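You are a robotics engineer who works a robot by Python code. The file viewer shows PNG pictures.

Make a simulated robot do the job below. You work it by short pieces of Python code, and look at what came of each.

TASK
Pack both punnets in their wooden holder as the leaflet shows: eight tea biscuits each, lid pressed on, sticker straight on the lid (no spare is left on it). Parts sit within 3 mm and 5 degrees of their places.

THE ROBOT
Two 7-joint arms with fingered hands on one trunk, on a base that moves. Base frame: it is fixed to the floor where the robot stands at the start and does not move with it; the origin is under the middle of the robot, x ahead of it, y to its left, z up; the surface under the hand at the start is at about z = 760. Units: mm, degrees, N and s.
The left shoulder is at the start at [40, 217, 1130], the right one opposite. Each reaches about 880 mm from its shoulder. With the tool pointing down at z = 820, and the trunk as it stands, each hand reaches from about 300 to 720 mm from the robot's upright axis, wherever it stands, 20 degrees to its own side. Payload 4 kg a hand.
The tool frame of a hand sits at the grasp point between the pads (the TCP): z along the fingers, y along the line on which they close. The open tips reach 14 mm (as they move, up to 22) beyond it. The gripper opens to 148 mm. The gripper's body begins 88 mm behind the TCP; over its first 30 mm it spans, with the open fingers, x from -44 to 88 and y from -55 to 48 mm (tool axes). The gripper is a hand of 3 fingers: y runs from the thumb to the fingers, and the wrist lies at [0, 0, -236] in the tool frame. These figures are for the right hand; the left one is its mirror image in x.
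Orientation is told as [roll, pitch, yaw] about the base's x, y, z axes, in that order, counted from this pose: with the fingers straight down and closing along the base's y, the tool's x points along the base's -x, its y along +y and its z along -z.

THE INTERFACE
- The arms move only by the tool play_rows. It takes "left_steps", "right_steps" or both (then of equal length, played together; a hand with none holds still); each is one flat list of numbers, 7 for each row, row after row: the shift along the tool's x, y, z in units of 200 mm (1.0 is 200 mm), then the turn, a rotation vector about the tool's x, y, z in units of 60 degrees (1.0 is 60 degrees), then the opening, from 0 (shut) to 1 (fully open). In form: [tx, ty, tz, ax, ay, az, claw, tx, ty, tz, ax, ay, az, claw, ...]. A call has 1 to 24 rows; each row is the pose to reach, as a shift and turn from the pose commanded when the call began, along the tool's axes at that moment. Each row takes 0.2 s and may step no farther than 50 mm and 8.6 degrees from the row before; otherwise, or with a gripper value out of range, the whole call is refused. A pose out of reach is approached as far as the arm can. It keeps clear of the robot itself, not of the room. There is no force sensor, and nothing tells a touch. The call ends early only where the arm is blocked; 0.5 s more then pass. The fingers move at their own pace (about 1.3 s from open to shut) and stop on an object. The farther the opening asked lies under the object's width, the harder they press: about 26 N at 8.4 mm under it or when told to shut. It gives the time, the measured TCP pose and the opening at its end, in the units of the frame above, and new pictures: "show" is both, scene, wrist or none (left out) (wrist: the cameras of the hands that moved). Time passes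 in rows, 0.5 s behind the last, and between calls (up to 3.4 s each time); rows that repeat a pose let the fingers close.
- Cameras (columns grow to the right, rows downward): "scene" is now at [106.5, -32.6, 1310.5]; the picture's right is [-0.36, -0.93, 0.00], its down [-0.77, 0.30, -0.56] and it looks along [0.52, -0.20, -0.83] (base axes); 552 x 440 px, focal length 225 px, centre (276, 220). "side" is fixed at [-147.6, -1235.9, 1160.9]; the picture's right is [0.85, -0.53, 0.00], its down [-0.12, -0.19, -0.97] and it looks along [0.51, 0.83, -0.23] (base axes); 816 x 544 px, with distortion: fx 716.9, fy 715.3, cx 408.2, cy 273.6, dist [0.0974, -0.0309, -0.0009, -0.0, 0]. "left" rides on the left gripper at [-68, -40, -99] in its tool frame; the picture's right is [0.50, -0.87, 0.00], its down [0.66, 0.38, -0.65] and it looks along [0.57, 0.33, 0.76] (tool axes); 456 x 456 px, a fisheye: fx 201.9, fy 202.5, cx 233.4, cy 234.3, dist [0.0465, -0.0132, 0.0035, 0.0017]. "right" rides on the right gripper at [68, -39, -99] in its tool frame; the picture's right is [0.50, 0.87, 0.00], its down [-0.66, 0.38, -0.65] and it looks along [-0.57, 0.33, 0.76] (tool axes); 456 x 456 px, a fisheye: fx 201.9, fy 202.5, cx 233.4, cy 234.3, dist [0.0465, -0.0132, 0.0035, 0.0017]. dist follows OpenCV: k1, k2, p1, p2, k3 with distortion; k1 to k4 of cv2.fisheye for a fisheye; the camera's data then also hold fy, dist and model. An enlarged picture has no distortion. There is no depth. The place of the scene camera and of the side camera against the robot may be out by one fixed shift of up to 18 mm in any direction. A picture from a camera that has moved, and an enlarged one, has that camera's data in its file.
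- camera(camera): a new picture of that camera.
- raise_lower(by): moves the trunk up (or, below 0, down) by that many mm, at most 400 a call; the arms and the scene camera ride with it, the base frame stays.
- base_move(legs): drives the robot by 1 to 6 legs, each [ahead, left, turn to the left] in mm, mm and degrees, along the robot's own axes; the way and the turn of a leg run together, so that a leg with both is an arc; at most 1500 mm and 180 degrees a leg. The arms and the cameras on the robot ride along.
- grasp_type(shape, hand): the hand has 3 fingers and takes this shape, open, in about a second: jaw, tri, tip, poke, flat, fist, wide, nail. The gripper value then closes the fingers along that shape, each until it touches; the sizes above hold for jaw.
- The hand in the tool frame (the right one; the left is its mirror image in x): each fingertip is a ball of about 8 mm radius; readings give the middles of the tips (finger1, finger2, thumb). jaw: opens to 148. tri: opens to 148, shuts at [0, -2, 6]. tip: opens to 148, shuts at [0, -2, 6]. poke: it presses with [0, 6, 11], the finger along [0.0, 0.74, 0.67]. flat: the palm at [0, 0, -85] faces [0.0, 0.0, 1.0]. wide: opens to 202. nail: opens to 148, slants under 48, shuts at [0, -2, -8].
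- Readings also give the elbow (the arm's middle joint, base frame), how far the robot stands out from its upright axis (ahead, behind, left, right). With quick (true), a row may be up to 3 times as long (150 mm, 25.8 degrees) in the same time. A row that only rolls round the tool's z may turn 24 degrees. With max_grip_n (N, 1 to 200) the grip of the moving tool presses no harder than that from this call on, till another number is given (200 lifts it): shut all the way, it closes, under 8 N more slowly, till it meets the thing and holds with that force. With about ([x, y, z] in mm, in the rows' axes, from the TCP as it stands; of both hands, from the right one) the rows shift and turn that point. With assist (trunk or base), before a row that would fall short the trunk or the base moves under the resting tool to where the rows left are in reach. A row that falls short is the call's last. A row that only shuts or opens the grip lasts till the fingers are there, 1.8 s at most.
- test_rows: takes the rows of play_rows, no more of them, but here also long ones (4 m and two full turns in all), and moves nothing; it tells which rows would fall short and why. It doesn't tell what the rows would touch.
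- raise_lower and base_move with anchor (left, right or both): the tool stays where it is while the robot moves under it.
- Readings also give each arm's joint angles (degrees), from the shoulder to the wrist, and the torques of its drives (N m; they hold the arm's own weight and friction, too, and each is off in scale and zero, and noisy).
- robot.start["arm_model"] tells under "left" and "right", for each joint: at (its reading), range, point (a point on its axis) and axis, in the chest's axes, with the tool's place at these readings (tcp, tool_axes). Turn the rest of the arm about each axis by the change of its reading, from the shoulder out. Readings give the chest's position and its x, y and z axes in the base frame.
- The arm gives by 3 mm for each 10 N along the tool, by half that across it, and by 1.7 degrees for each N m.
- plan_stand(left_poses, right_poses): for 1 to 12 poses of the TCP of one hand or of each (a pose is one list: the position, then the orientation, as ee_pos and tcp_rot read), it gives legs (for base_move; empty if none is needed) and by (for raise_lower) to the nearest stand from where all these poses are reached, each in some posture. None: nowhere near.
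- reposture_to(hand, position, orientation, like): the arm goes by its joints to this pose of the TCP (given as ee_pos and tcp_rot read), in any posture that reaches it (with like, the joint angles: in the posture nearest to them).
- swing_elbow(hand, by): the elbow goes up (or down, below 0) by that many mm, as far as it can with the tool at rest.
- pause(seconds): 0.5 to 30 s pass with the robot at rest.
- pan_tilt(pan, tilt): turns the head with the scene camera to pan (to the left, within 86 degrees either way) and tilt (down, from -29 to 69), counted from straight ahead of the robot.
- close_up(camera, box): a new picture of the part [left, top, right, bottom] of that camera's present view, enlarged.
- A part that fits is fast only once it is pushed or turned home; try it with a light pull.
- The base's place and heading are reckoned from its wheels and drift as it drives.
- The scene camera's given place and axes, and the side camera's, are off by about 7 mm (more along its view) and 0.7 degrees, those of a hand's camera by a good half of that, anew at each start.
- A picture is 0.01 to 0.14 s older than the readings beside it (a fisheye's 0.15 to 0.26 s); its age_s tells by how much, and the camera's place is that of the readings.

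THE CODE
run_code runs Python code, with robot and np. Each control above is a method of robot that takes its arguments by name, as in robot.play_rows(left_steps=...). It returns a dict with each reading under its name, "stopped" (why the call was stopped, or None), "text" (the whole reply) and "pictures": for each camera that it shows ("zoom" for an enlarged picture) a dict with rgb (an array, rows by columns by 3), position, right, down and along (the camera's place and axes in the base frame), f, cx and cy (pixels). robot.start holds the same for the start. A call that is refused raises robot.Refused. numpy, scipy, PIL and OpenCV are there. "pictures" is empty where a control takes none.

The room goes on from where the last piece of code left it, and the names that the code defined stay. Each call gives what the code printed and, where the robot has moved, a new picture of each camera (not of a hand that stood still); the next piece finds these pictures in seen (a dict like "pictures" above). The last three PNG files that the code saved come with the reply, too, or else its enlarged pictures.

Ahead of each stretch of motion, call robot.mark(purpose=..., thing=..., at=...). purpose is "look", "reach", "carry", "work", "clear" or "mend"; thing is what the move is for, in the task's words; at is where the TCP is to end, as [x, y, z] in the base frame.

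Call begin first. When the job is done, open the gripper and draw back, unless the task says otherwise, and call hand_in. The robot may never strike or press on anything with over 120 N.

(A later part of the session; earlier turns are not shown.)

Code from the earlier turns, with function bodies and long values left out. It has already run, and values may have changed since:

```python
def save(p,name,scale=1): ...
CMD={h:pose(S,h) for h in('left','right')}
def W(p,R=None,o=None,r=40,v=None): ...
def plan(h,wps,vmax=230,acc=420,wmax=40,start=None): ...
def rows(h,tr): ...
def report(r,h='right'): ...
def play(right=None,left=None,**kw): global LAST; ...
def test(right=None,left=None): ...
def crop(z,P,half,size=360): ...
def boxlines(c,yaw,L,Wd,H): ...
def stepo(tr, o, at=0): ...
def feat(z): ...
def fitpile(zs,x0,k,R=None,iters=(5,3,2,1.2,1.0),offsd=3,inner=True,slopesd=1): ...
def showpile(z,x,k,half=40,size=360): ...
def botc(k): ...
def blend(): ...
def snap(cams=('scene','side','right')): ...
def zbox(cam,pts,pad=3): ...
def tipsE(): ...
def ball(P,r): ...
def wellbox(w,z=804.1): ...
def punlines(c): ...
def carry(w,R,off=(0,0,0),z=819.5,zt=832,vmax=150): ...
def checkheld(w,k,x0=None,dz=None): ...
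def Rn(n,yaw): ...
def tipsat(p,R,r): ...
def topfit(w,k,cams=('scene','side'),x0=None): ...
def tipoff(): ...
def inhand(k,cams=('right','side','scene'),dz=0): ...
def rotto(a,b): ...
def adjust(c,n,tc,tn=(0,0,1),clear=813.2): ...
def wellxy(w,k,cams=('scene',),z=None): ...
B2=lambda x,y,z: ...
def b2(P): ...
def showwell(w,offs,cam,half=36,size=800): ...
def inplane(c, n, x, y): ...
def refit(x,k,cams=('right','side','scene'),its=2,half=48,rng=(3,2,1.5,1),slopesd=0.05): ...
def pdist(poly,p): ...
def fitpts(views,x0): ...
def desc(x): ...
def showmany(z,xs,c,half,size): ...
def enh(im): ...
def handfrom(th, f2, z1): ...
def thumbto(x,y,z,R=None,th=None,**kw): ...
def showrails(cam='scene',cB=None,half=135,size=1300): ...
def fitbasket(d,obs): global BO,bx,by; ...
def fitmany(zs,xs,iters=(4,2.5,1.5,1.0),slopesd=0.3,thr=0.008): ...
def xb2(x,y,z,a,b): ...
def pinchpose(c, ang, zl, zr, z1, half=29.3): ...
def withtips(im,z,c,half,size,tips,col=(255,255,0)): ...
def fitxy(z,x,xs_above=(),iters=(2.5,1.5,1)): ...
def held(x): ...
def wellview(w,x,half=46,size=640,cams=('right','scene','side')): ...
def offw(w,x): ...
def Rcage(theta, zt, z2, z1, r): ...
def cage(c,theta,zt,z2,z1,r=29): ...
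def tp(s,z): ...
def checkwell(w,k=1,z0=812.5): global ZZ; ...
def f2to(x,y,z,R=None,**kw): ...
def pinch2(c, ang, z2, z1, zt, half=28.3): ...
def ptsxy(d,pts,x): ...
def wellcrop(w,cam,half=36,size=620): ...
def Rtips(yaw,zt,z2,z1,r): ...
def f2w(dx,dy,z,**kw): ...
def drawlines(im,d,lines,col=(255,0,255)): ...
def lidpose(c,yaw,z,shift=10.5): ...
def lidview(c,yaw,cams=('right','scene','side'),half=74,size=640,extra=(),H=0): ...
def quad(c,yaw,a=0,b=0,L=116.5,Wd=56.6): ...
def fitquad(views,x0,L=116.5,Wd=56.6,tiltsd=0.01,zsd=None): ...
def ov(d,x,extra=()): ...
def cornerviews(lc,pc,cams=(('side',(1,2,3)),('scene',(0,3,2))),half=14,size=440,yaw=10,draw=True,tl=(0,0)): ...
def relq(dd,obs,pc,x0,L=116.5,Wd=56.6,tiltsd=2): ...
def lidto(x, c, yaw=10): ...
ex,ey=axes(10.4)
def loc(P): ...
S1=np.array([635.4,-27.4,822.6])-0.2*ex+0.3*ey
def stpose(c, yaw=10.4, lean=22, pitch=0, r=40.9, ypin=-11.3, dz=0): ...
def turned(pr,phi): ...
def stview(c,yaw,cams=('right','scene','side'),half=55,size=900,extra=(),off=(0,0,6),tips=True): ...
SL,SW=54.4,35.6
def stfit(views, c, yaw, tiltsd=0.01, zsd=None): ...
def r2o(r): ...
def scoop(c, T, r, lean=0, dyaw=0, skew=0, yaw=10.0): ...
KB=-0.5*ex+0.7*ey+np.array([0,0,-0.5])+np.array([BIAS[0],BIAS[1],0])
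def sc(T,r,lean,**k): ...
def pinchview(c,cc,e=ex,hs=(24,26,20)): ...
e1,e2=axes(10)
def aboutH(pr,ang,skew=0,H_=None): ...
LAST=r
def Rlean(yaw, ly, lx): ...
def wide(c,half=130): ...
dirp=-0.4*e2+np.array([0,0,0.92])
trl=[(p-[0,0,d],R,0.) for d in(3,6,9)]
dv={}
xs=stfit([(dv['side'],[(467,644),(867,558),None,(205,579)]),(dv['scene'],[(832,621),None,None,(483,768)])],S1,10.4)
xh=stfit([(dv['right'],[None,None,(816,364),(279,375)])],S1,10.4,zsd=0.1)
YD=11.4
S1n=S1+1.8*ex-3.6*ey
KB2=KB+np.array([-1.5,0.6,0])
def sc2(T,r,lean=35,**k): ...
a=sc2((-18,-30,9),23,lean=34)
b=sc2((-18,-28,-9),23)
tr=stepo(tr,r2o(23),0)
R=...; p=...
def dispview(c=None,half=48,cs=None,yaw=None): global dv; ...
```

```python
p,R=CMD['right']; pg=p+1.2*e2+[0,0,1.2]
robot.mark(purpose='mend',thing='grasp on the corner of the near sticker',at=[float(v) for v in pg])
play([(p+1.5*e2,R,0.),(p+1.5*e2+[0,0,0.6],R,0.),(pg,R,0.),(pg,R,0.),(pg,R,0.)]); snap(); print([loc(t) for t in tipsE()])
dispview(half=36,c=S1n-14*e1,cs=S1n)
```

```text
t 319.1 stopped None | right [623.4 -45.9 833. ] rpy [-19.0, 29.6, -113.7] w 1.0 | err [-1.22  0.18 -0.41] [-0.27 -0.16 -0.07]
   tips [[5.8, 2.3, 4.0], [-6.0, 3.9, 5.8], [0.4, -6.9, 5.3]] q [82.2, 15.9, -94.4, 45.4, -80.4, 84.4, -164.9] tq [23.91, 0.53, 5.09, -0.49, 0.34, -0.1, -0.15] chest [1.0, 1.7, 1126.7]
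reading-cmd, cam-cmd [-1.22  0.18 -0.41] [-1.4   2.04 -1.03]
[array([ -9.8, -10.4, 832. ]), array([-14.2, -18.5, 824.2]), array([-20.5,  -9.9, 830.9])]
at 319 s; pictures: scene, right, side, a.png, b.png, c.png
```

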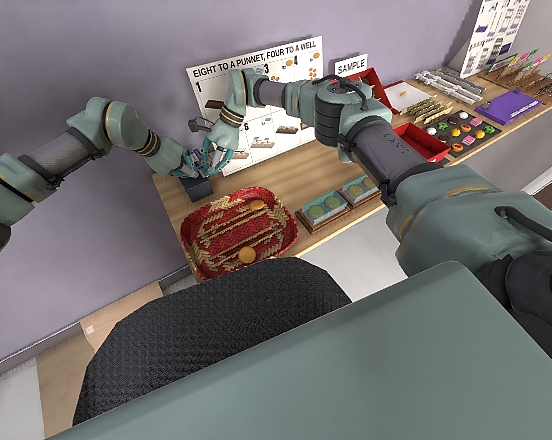

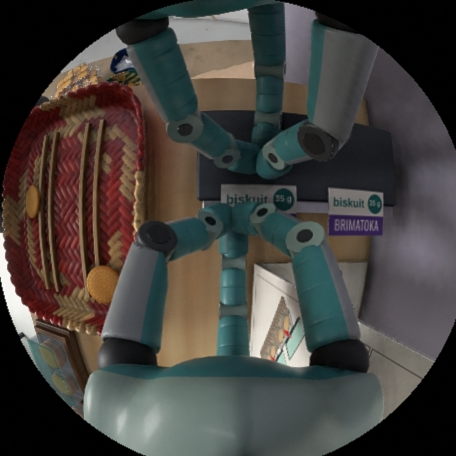

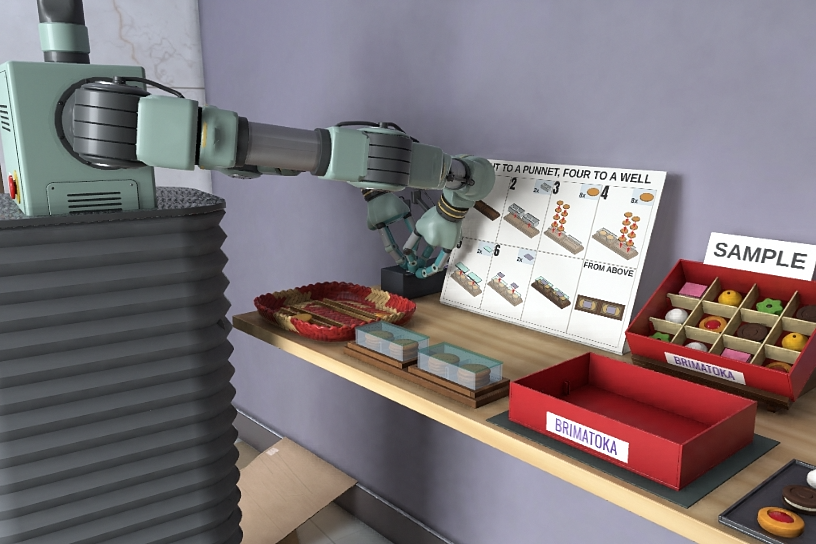

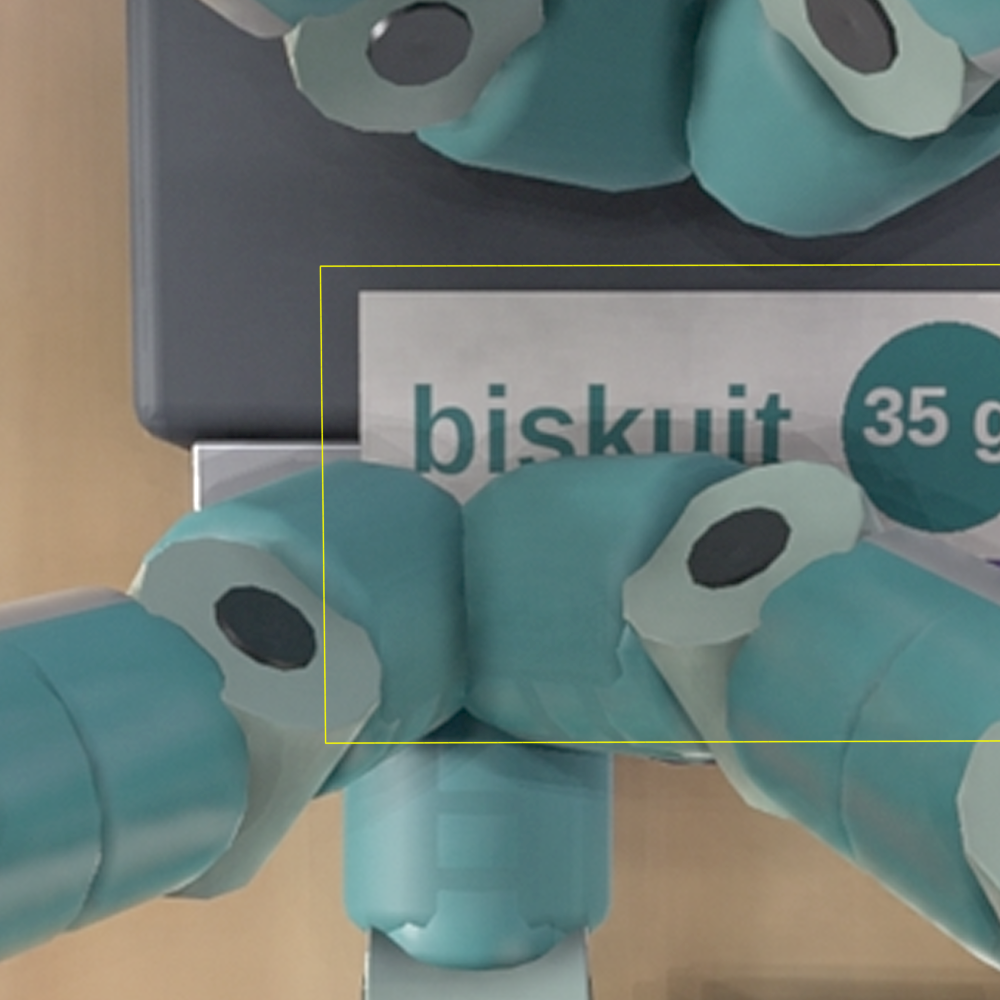

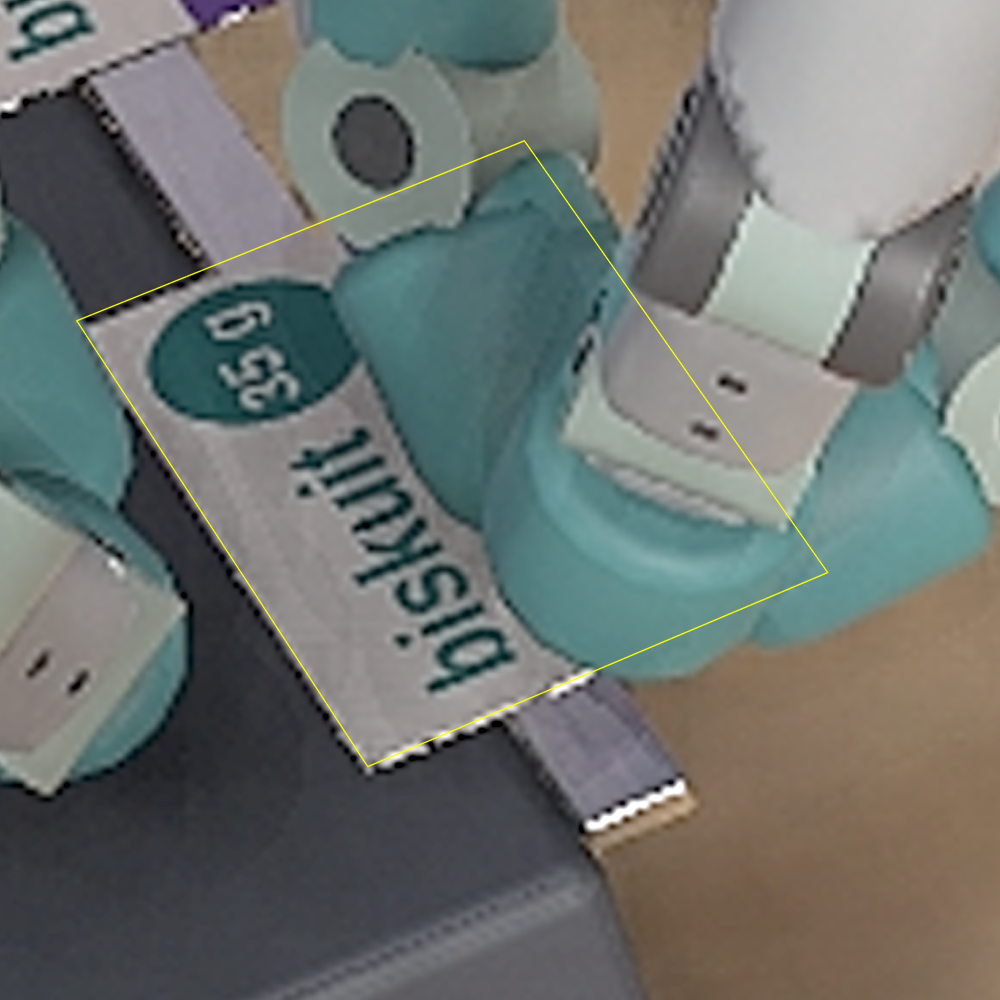

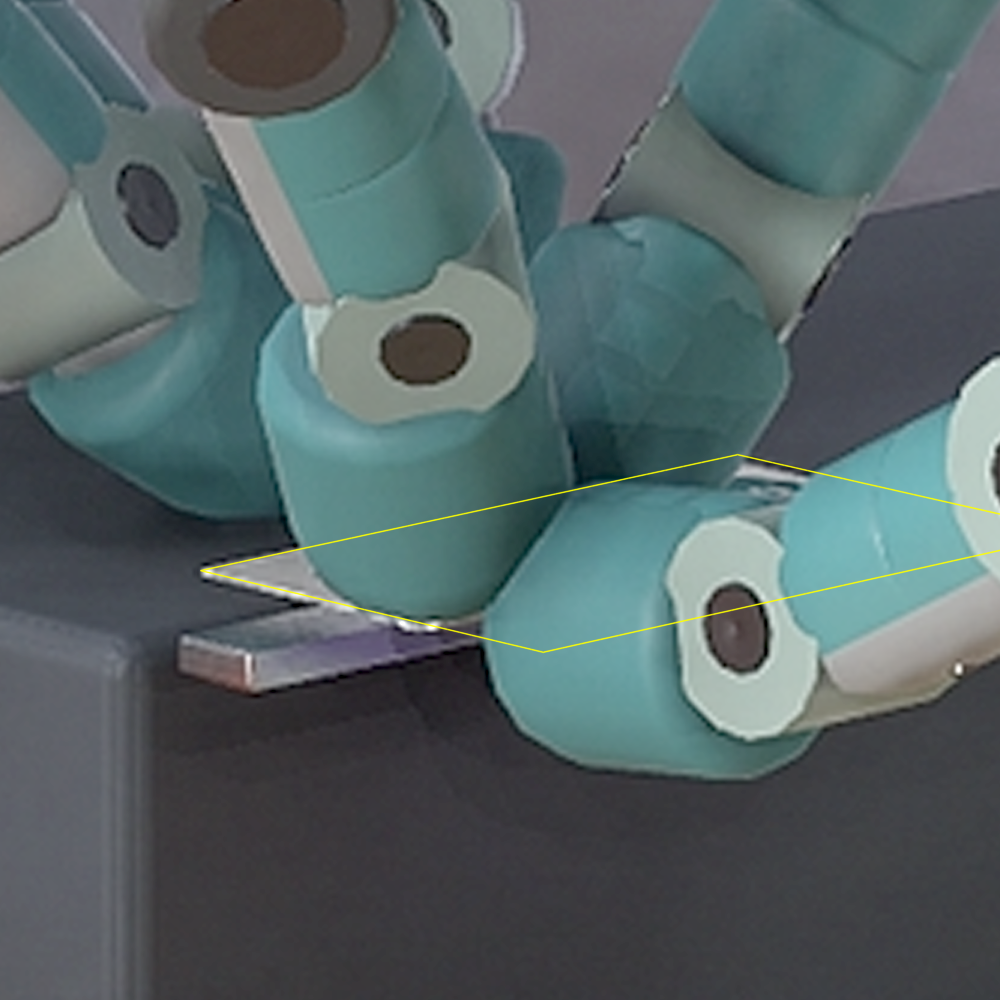

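```python
last=LAST['right_joint torques'][0]
for k in range(4):
    p,R=CMD['right']; tr=[(p+[0,0,2.5]-0.3*e2,R,0.)]
    robot.mark(purpose='work',thing='peel the near sticker',at=[float(v) for v in tr[-1][0]])
    play(tr); tq=LAST['right_joint torques'][0]
    if tq<last+0.6: break
    last=tq
report(LAST,'left'); snap(); print([loc(t) for t in tipsE()])
dispview(half=36,c=S1n-8*e1,cs=S1n)
```

```text
t 319.7 stopped None | right [623.  -45.2 832.2] rpy [-18.9, 29.3, -113.7] w 1.1 | err [-1.68  1.18 -3.71] [-0.58 -0.12 -0.12]
   tips [[4.8, 1.8, 4.8], [-6.0, 3.9, 5.8], [-0.3, -6.2, 4.8]] q [82.3, 16.0, -94.5, 45.6, -80.5, 84.5, -164.8] tq [25.62, 2.31, 6.11, -0.03, 0.56, 0.11, -0.11] chest [1.5, 2.0, 1126.6]
t 320.3 stopped None | right [624.9 -44.9 833.7] rpy [-19.0, 29.4, -113.6] w 1.0 | err [ 0.17  1.77 -4.71] [-0.45 -0.08  0.03]
   tips [[5.4, 3.1, 4.4], [-6.0, 3.9, 5.8], [-0.1, -5.9, 4.1]] q [82.4, 16.2, -94.5, 46.0, -80.5, 84.5, -164.5] tq [27.09, 2.91, 6.65, 0.04, 0.77, 0.48, -0.12] chest [2.1, 1.3, 1126.6]
t 320.8 stopped None | right [624.  -46.  835.2] rpy [-19.1, 29.3, -113.7] w 0.9 | err [-0.78  0.97 -5.71] [-0.51  0.04 -0.02]
   tips [[5.4, 3.1, 4.4], [-5.4, 5.8, 5.8], [-0.1, -5.9, 4.1]] q [82.5, 16.1, -94.5, 45.9, -80.5, 84.6, -164.6] tq [28.46, 2.75, 6.98, -0.81, 0.86, 0.6, -0.21] chest [2.3, 1.5, 1126.6]
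t 321.4 stopped None | right [625.1 -44.8 835.7] rpy [-19.3, 29.4, -113.7] w 0.9 | err [ 0.27  2.47 -7.71] [-0.35  0.16  0.08]
   tips [[3.9, 2.8, 4.1], [-7.0, 5.2, 6.4], [-0.1, -5.9, 4.1]] q [82.6, 16.1, -94.5, 45.8, -80.4, 84.9, -164.8] tq [29.87, 3.33, 7.97, -0.39, 1.23, 0.81, -0.19] chest [2.9, 2.7, 1126.3]
t 321.4 stopped None | left [630.5   8.8 834.7] rpy [-24.8, 12.5, 54.9] w 0.1 | err [-2.13  4.05 14.99] [-0.8  -0.2  -0.17]
   tips [[-5.9, 1.3, 5.2], [3.7, 3.1, 4.5], [-0.7, -5.4, 6.3]] q [75.7, 18.9, -79.5, 74.1, -122.7, 75.9, -0.8] tq [5.41, 3.14, -0.84, -3.28, -1.74, 0.19, -0.05] chest [2.9, 2.7, 1126.3]
reading-cmd, cam-cmd [ 0.27  2.47 -7.71] [-2.06  2.08 -6.83]
[array([ -9.9, -12.4, 836.5]), array([-13.2, -19.9, 828.6]), array([-19.5, -11.8, 837. ])]
at 321 s; pictures: scene, right, side, a.png, b.png, c.png
```

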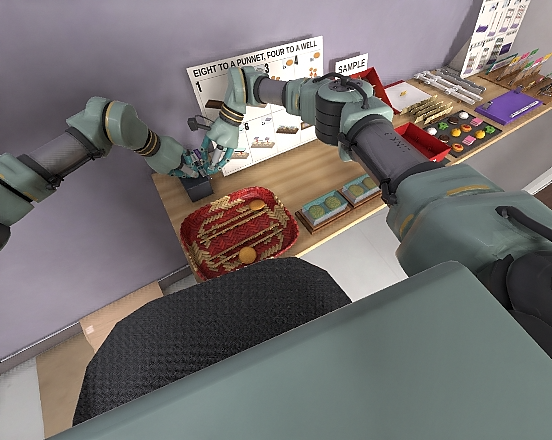

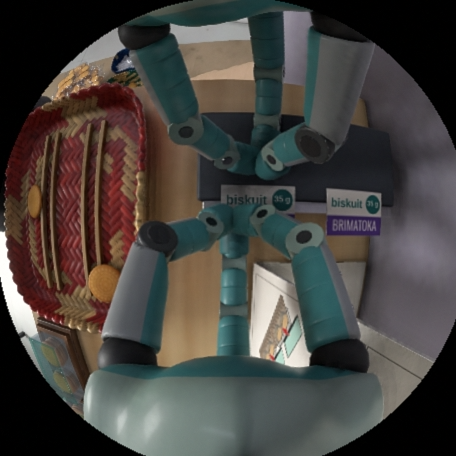

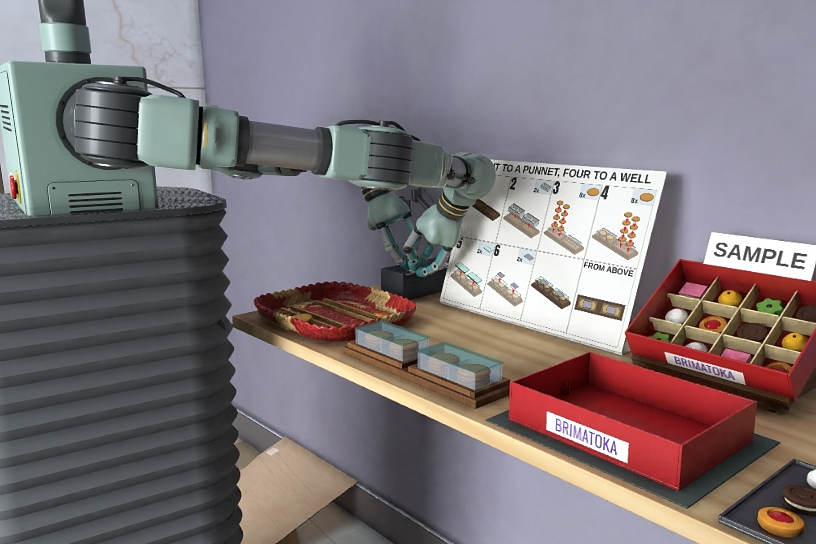

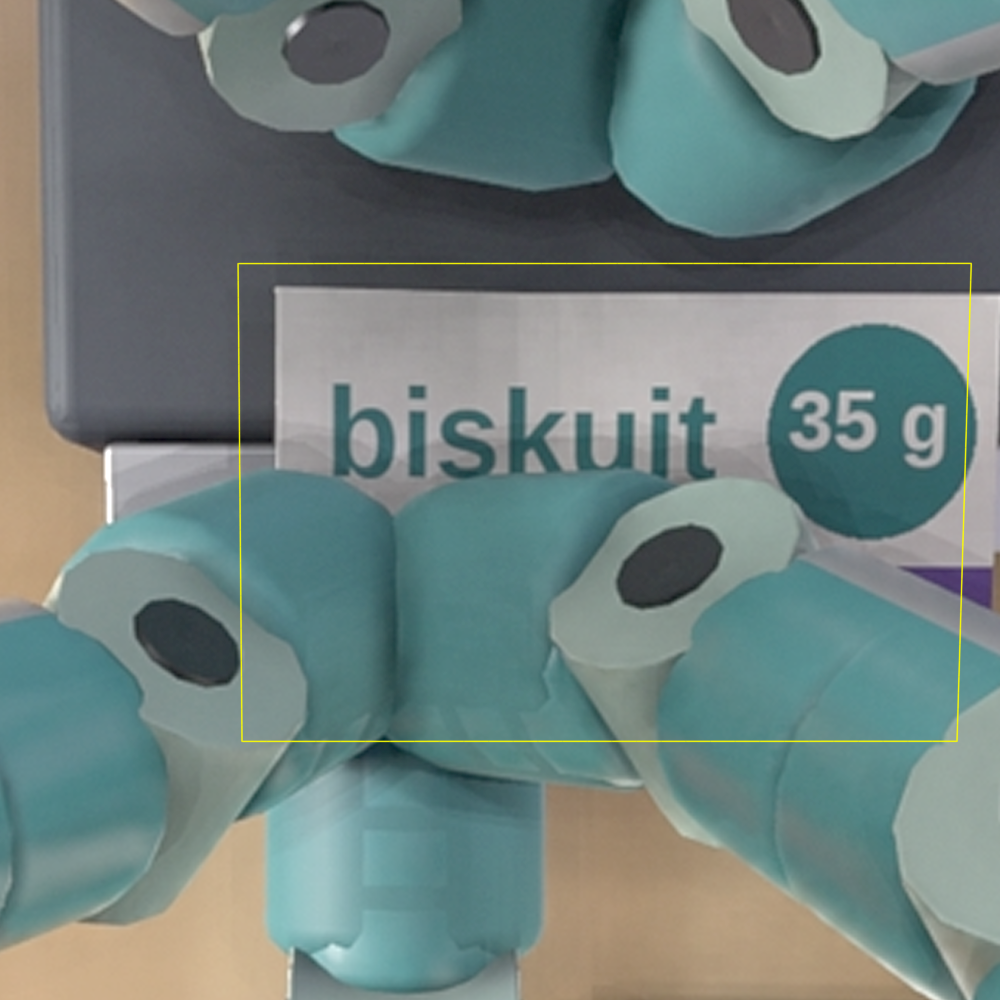

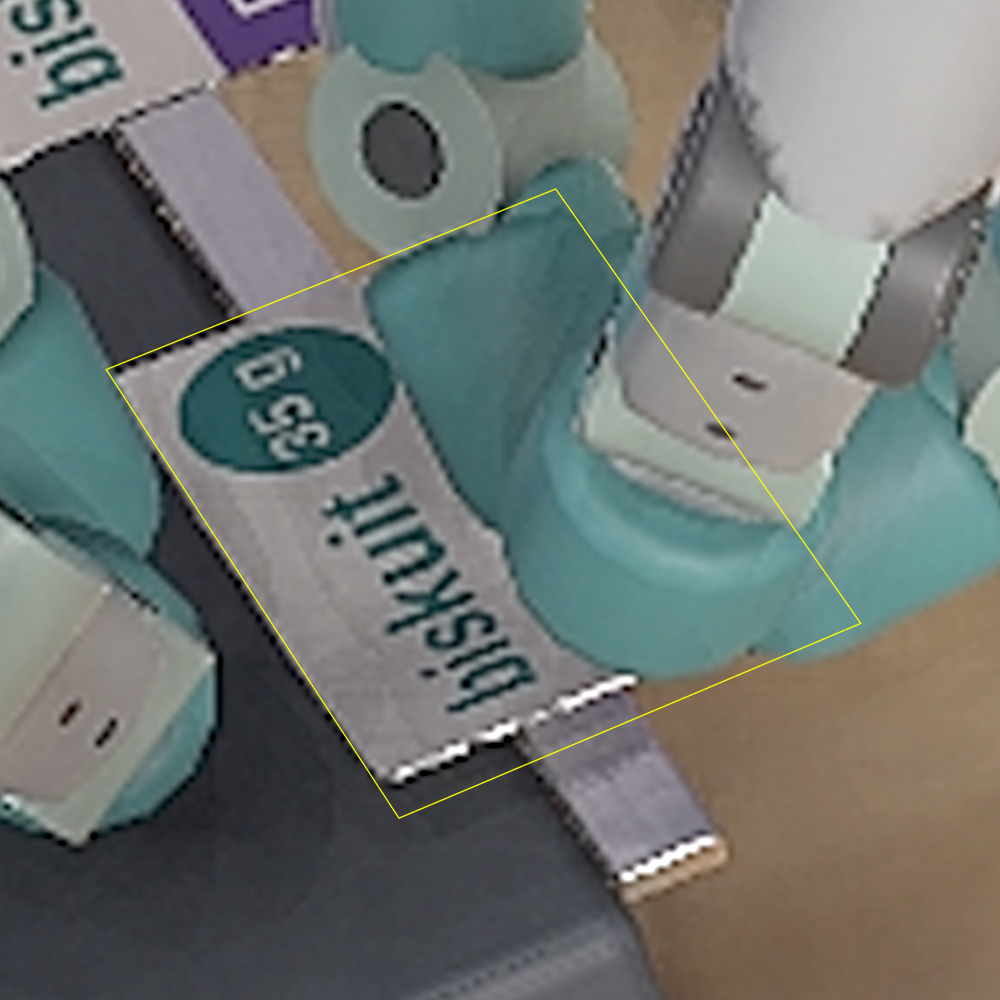

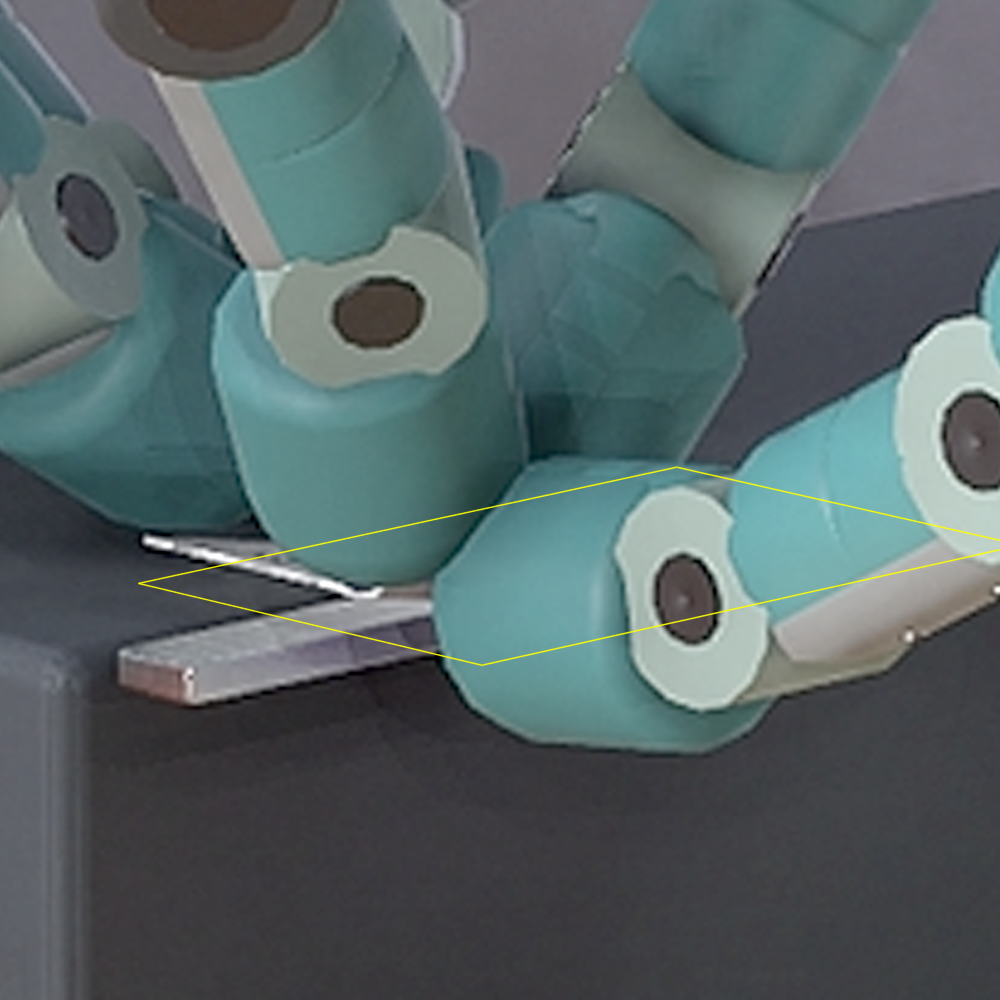

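```python
snap(('scene','side','right','left'))
dispview(S1n,45)
```

```text
reading-cmd, cam-cmd [ 0.27  2.47 -7.71] [-2.06  2.08 -6.83]
at 321 s; pictures: a.png, b.png, c.png
```

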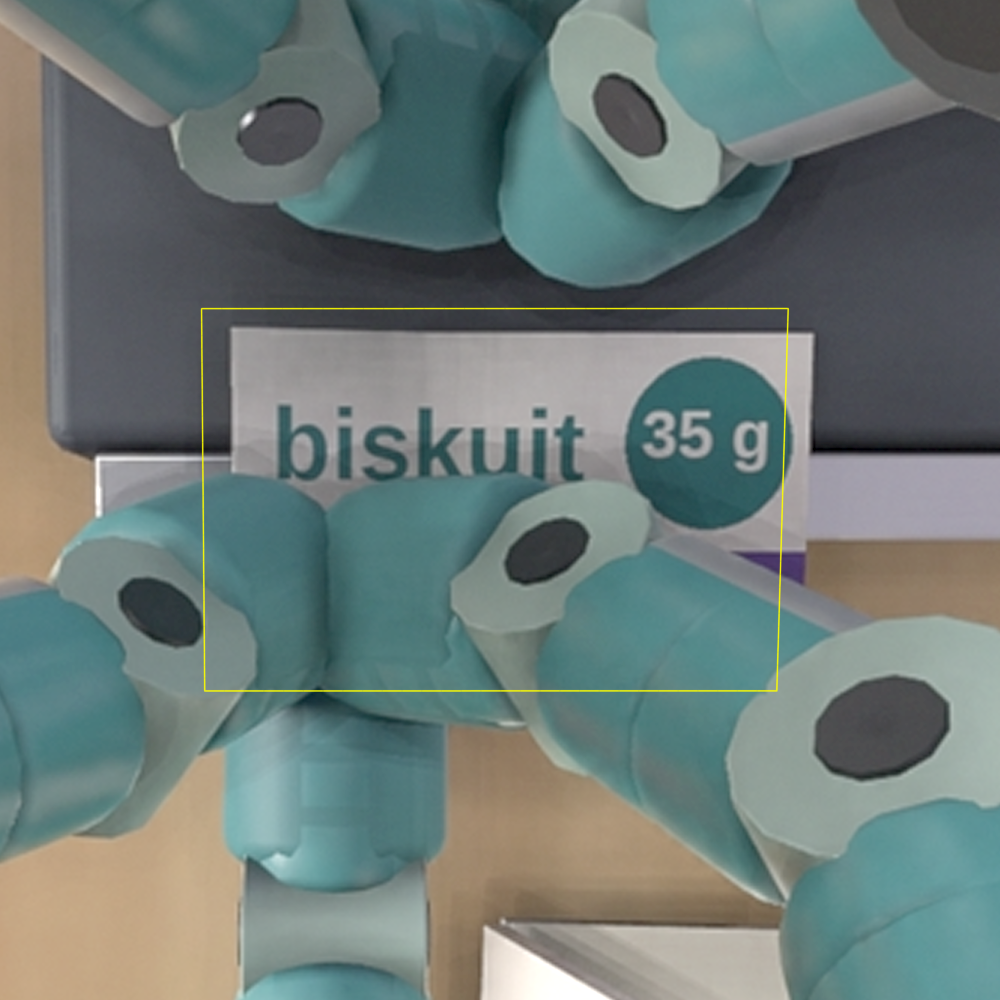

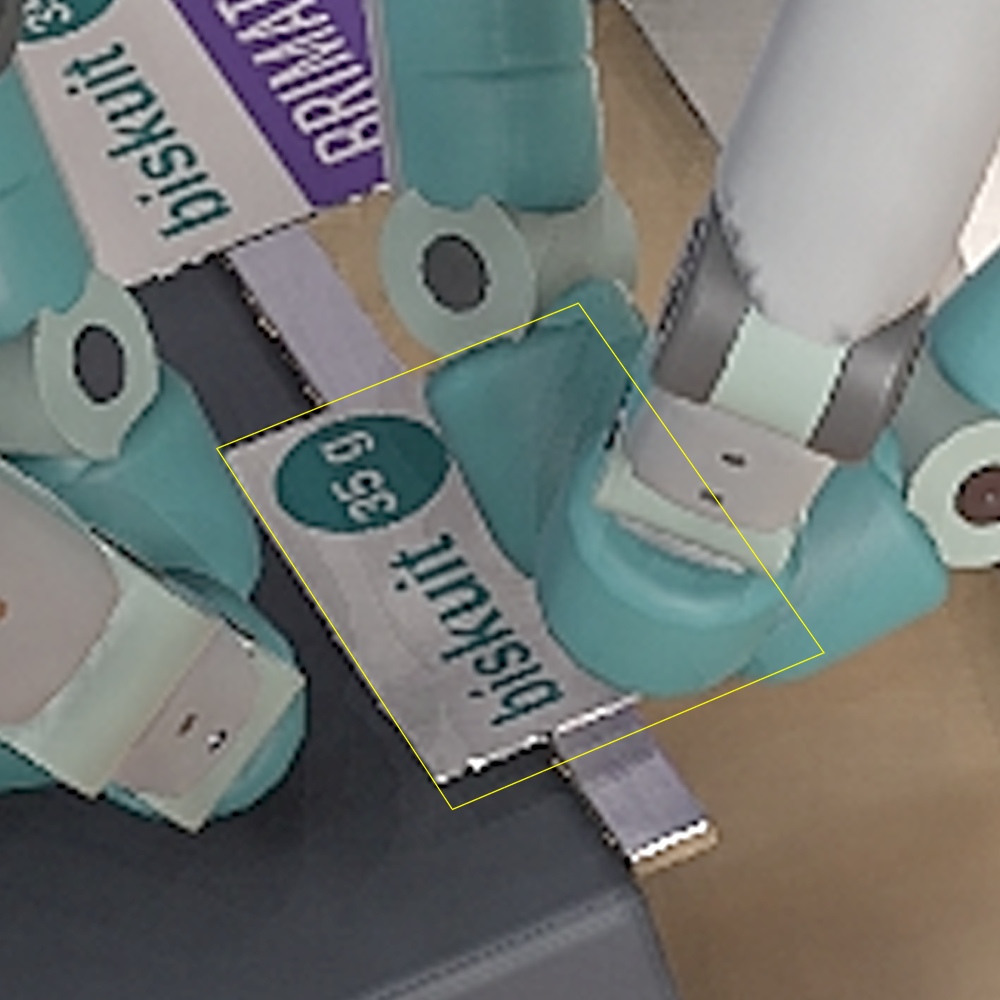

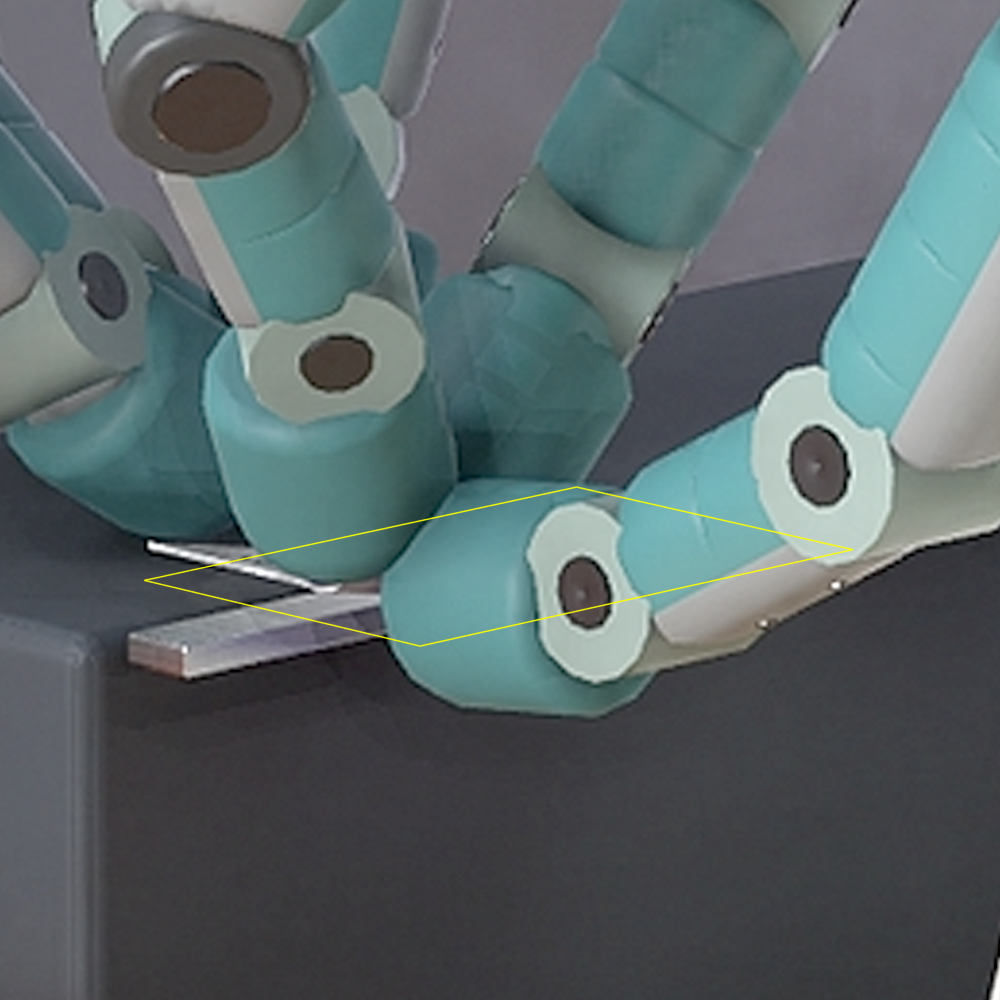

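```python
p,R=CMD['right']; pl,Rl=CMD['left']
tgt=p+[0,0,4]+2.0*ex
robot.mark(purpose='work',thing='sticker (peel it off the dispenser)',at=list(map(float,tgt)))
tl=[(pl+[0,0,-4.5],Rl,0),(pl+[0,0,-9],Rl,0),(pl+[0,0,-9],Rl,0)]
tr=[(p,R,0),(p+(tgt-p)*.5,R,0),(tgt,R,0)]
r=play(right=tr,left=tl)
snap()
dispview(S1n,45)
```

```text
t 322.3 stopped None | right [625.3 -44.3 840.6] rpy [-19.0, 29.3, -113.6] w 0.0 | err [-1.5   2.6  -6.81] [-0.55 -0.04  0.03]
   tips [[3.6, 4.2, 3.9], [-8.0, 5.7, 6.7], [0.0, -4.8, 4.4]] q [82.9, 15.7, -94.5, 44.8, -80.5, 85.5, -165.3] tq [31.07, 1.93, 8.46, -0.16, 1.8, 1.25, -0.23] chest [1.2, 2.3, 1125.9]
t 322.3 stopped None | left [628.9   8.1 833.6] rpy [-25.1, 12.4, 54.8] w 0.1 | err [-3.73  3.35 22.89] [-0.88 -0.49 -0.21]
   tips [[-6.1, 1.0, 4.0], [4.2, 1.8, 4.5], [-0.4, -6.0, 5.9]] q [75.4, 19.0, -79.4, 74.1, -122.7, 75.5, -0.8] tq [-1.93, 3.27, -4.77, -5.2, -2.17, 0.46, -0.07] chest [1.2, 2.3, 1125.9]
reading-cmd, cam-cmd [-1.5   2.6  -6.81] [-3.73  2.78 -6.6 ]
at 322 s; pictures: scene, right, side, a.png, b.png, c.png
```

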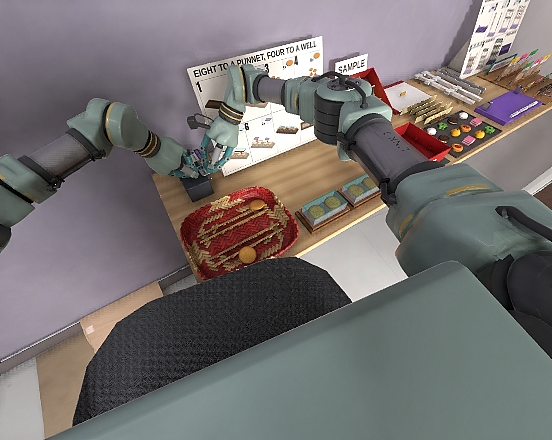

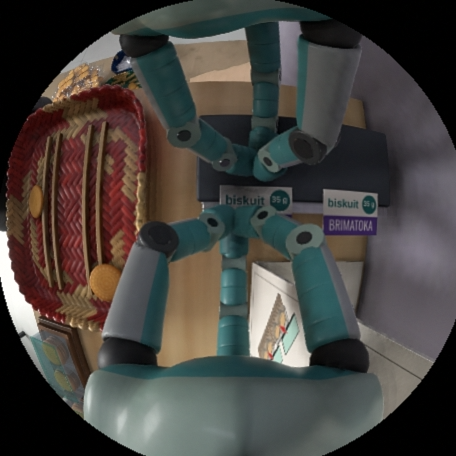

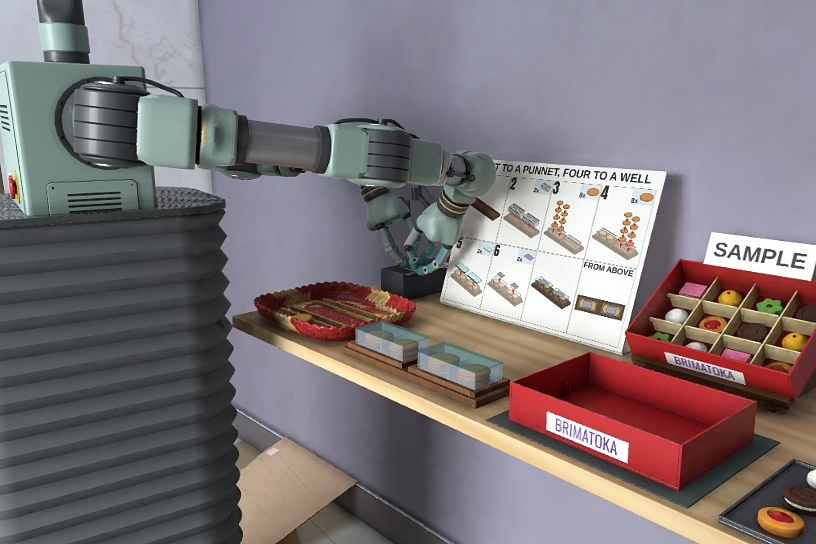

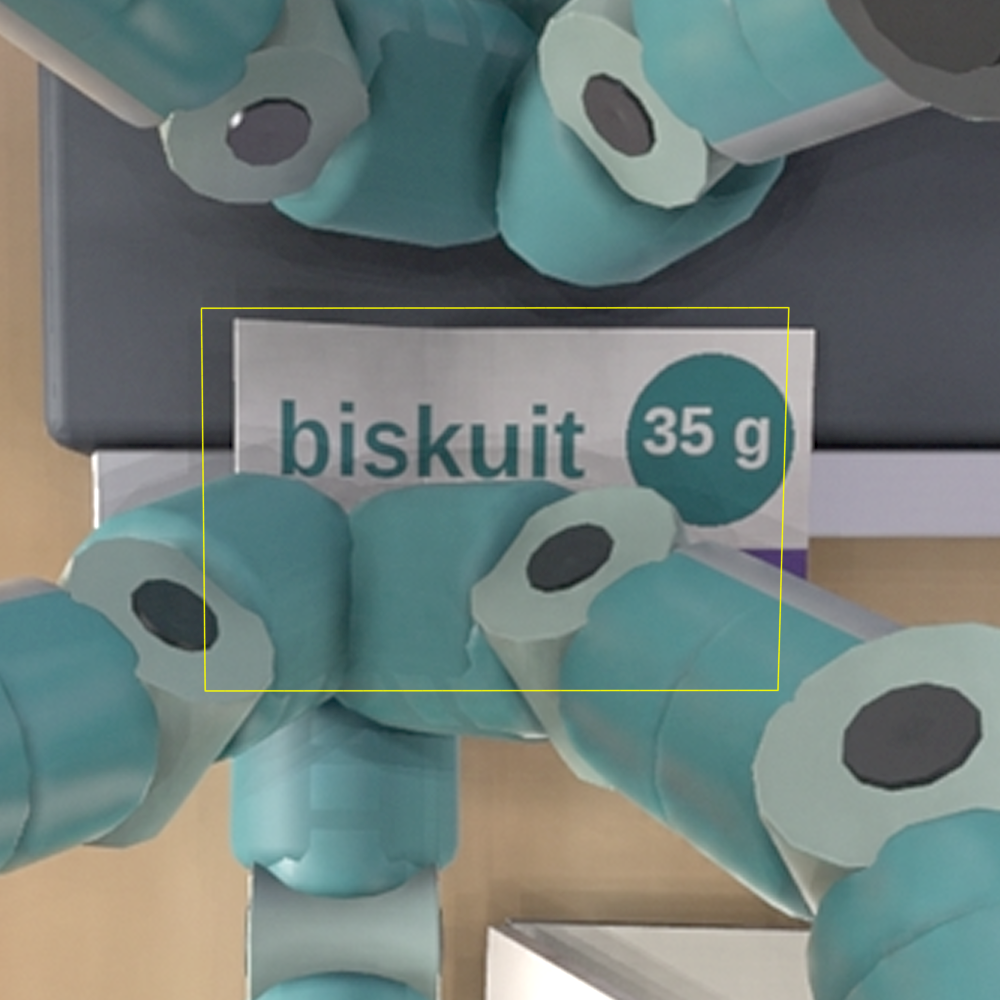

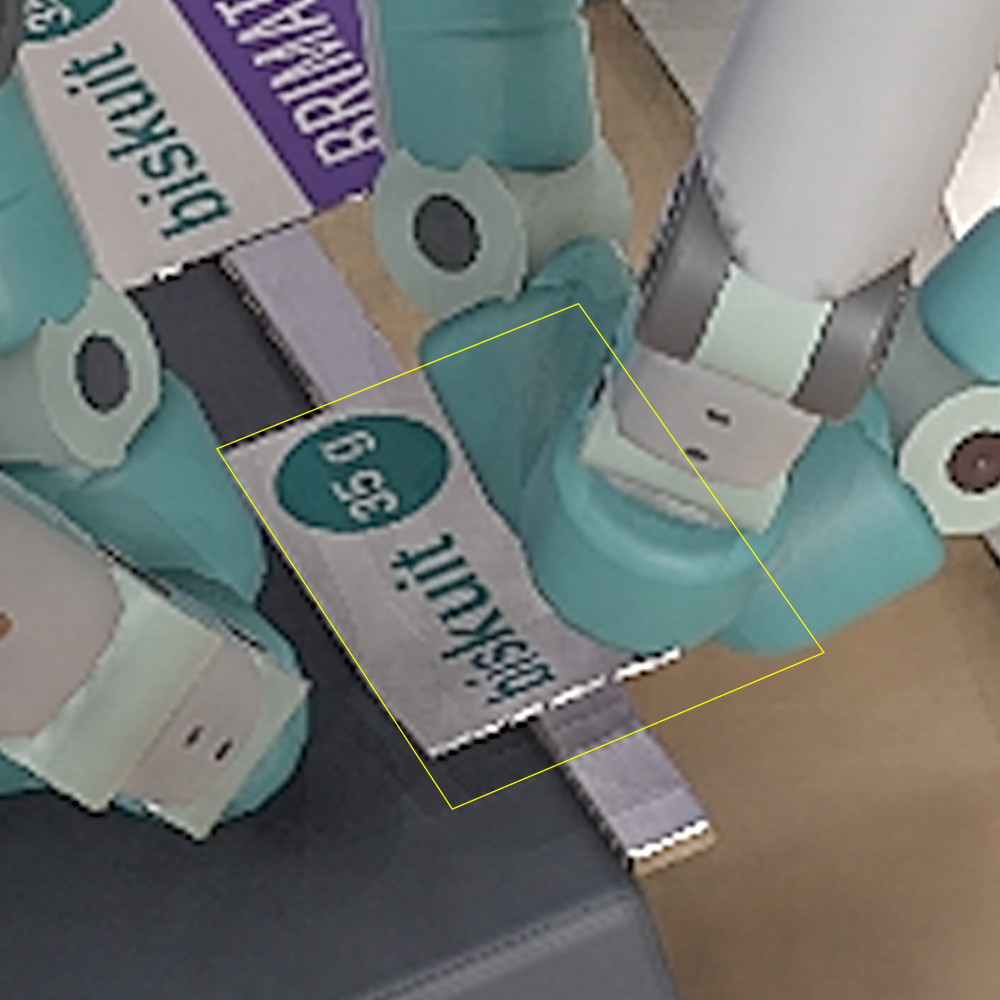

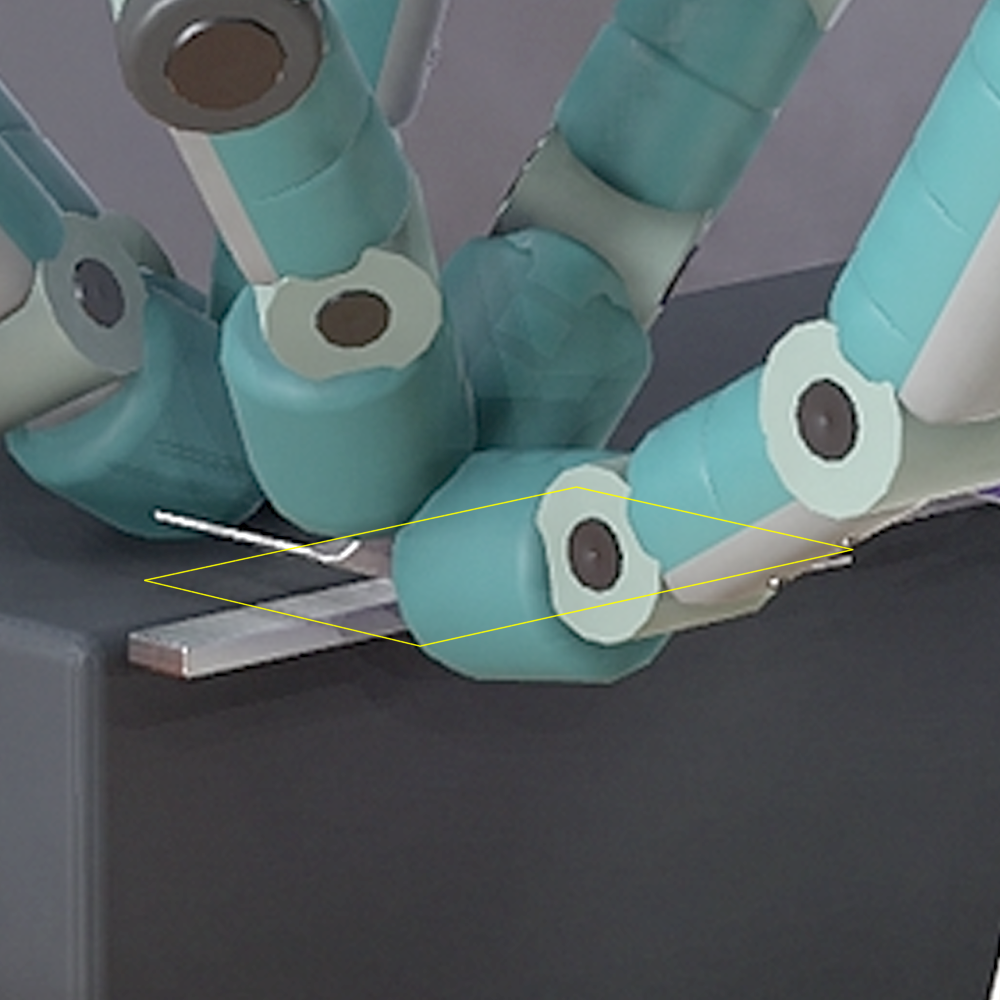

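```python
p,R=CMD['right']
tgt=p+[0,0,5]+3.0*ex
robot.mark(purpose='work',thing='sticker (peel it off the dispenser)',at=list(map(float,tgt)))
tr=[(p+(tgt-p)*.5,R,0),(tgt,R,0)]
r=play(right=tr)
snap()
dispview(S1n,45)
```

```text
t 324.1 stopped None | right [628.1 -45.6 852.6] rpy [-19.0, 30.0, -113.5] w 0.5 | err [-1.65  0.76  0.19] [ 0.1  -0.32  0.13]
   tips [[4.3, 4.3, 4.3], [-8.5, 2.4, 7.7], [-0.1, -6.0, 4.4]] q [83.8, 14.9, -94.5, 42.6, -80.1, 87.3, -166.9] tq [21.24, -0.72, 4.37, -0.01, 0.41, 0.09, -0.14] chest [0.4, 1.7, 1126.1]
reading-cmd, cam-cmd [-1.65  0.76  0.19] [-1.27  1.26 -0.17]
at 324 s; pictures: scene, right, side, a.png, b.png, c.png
```

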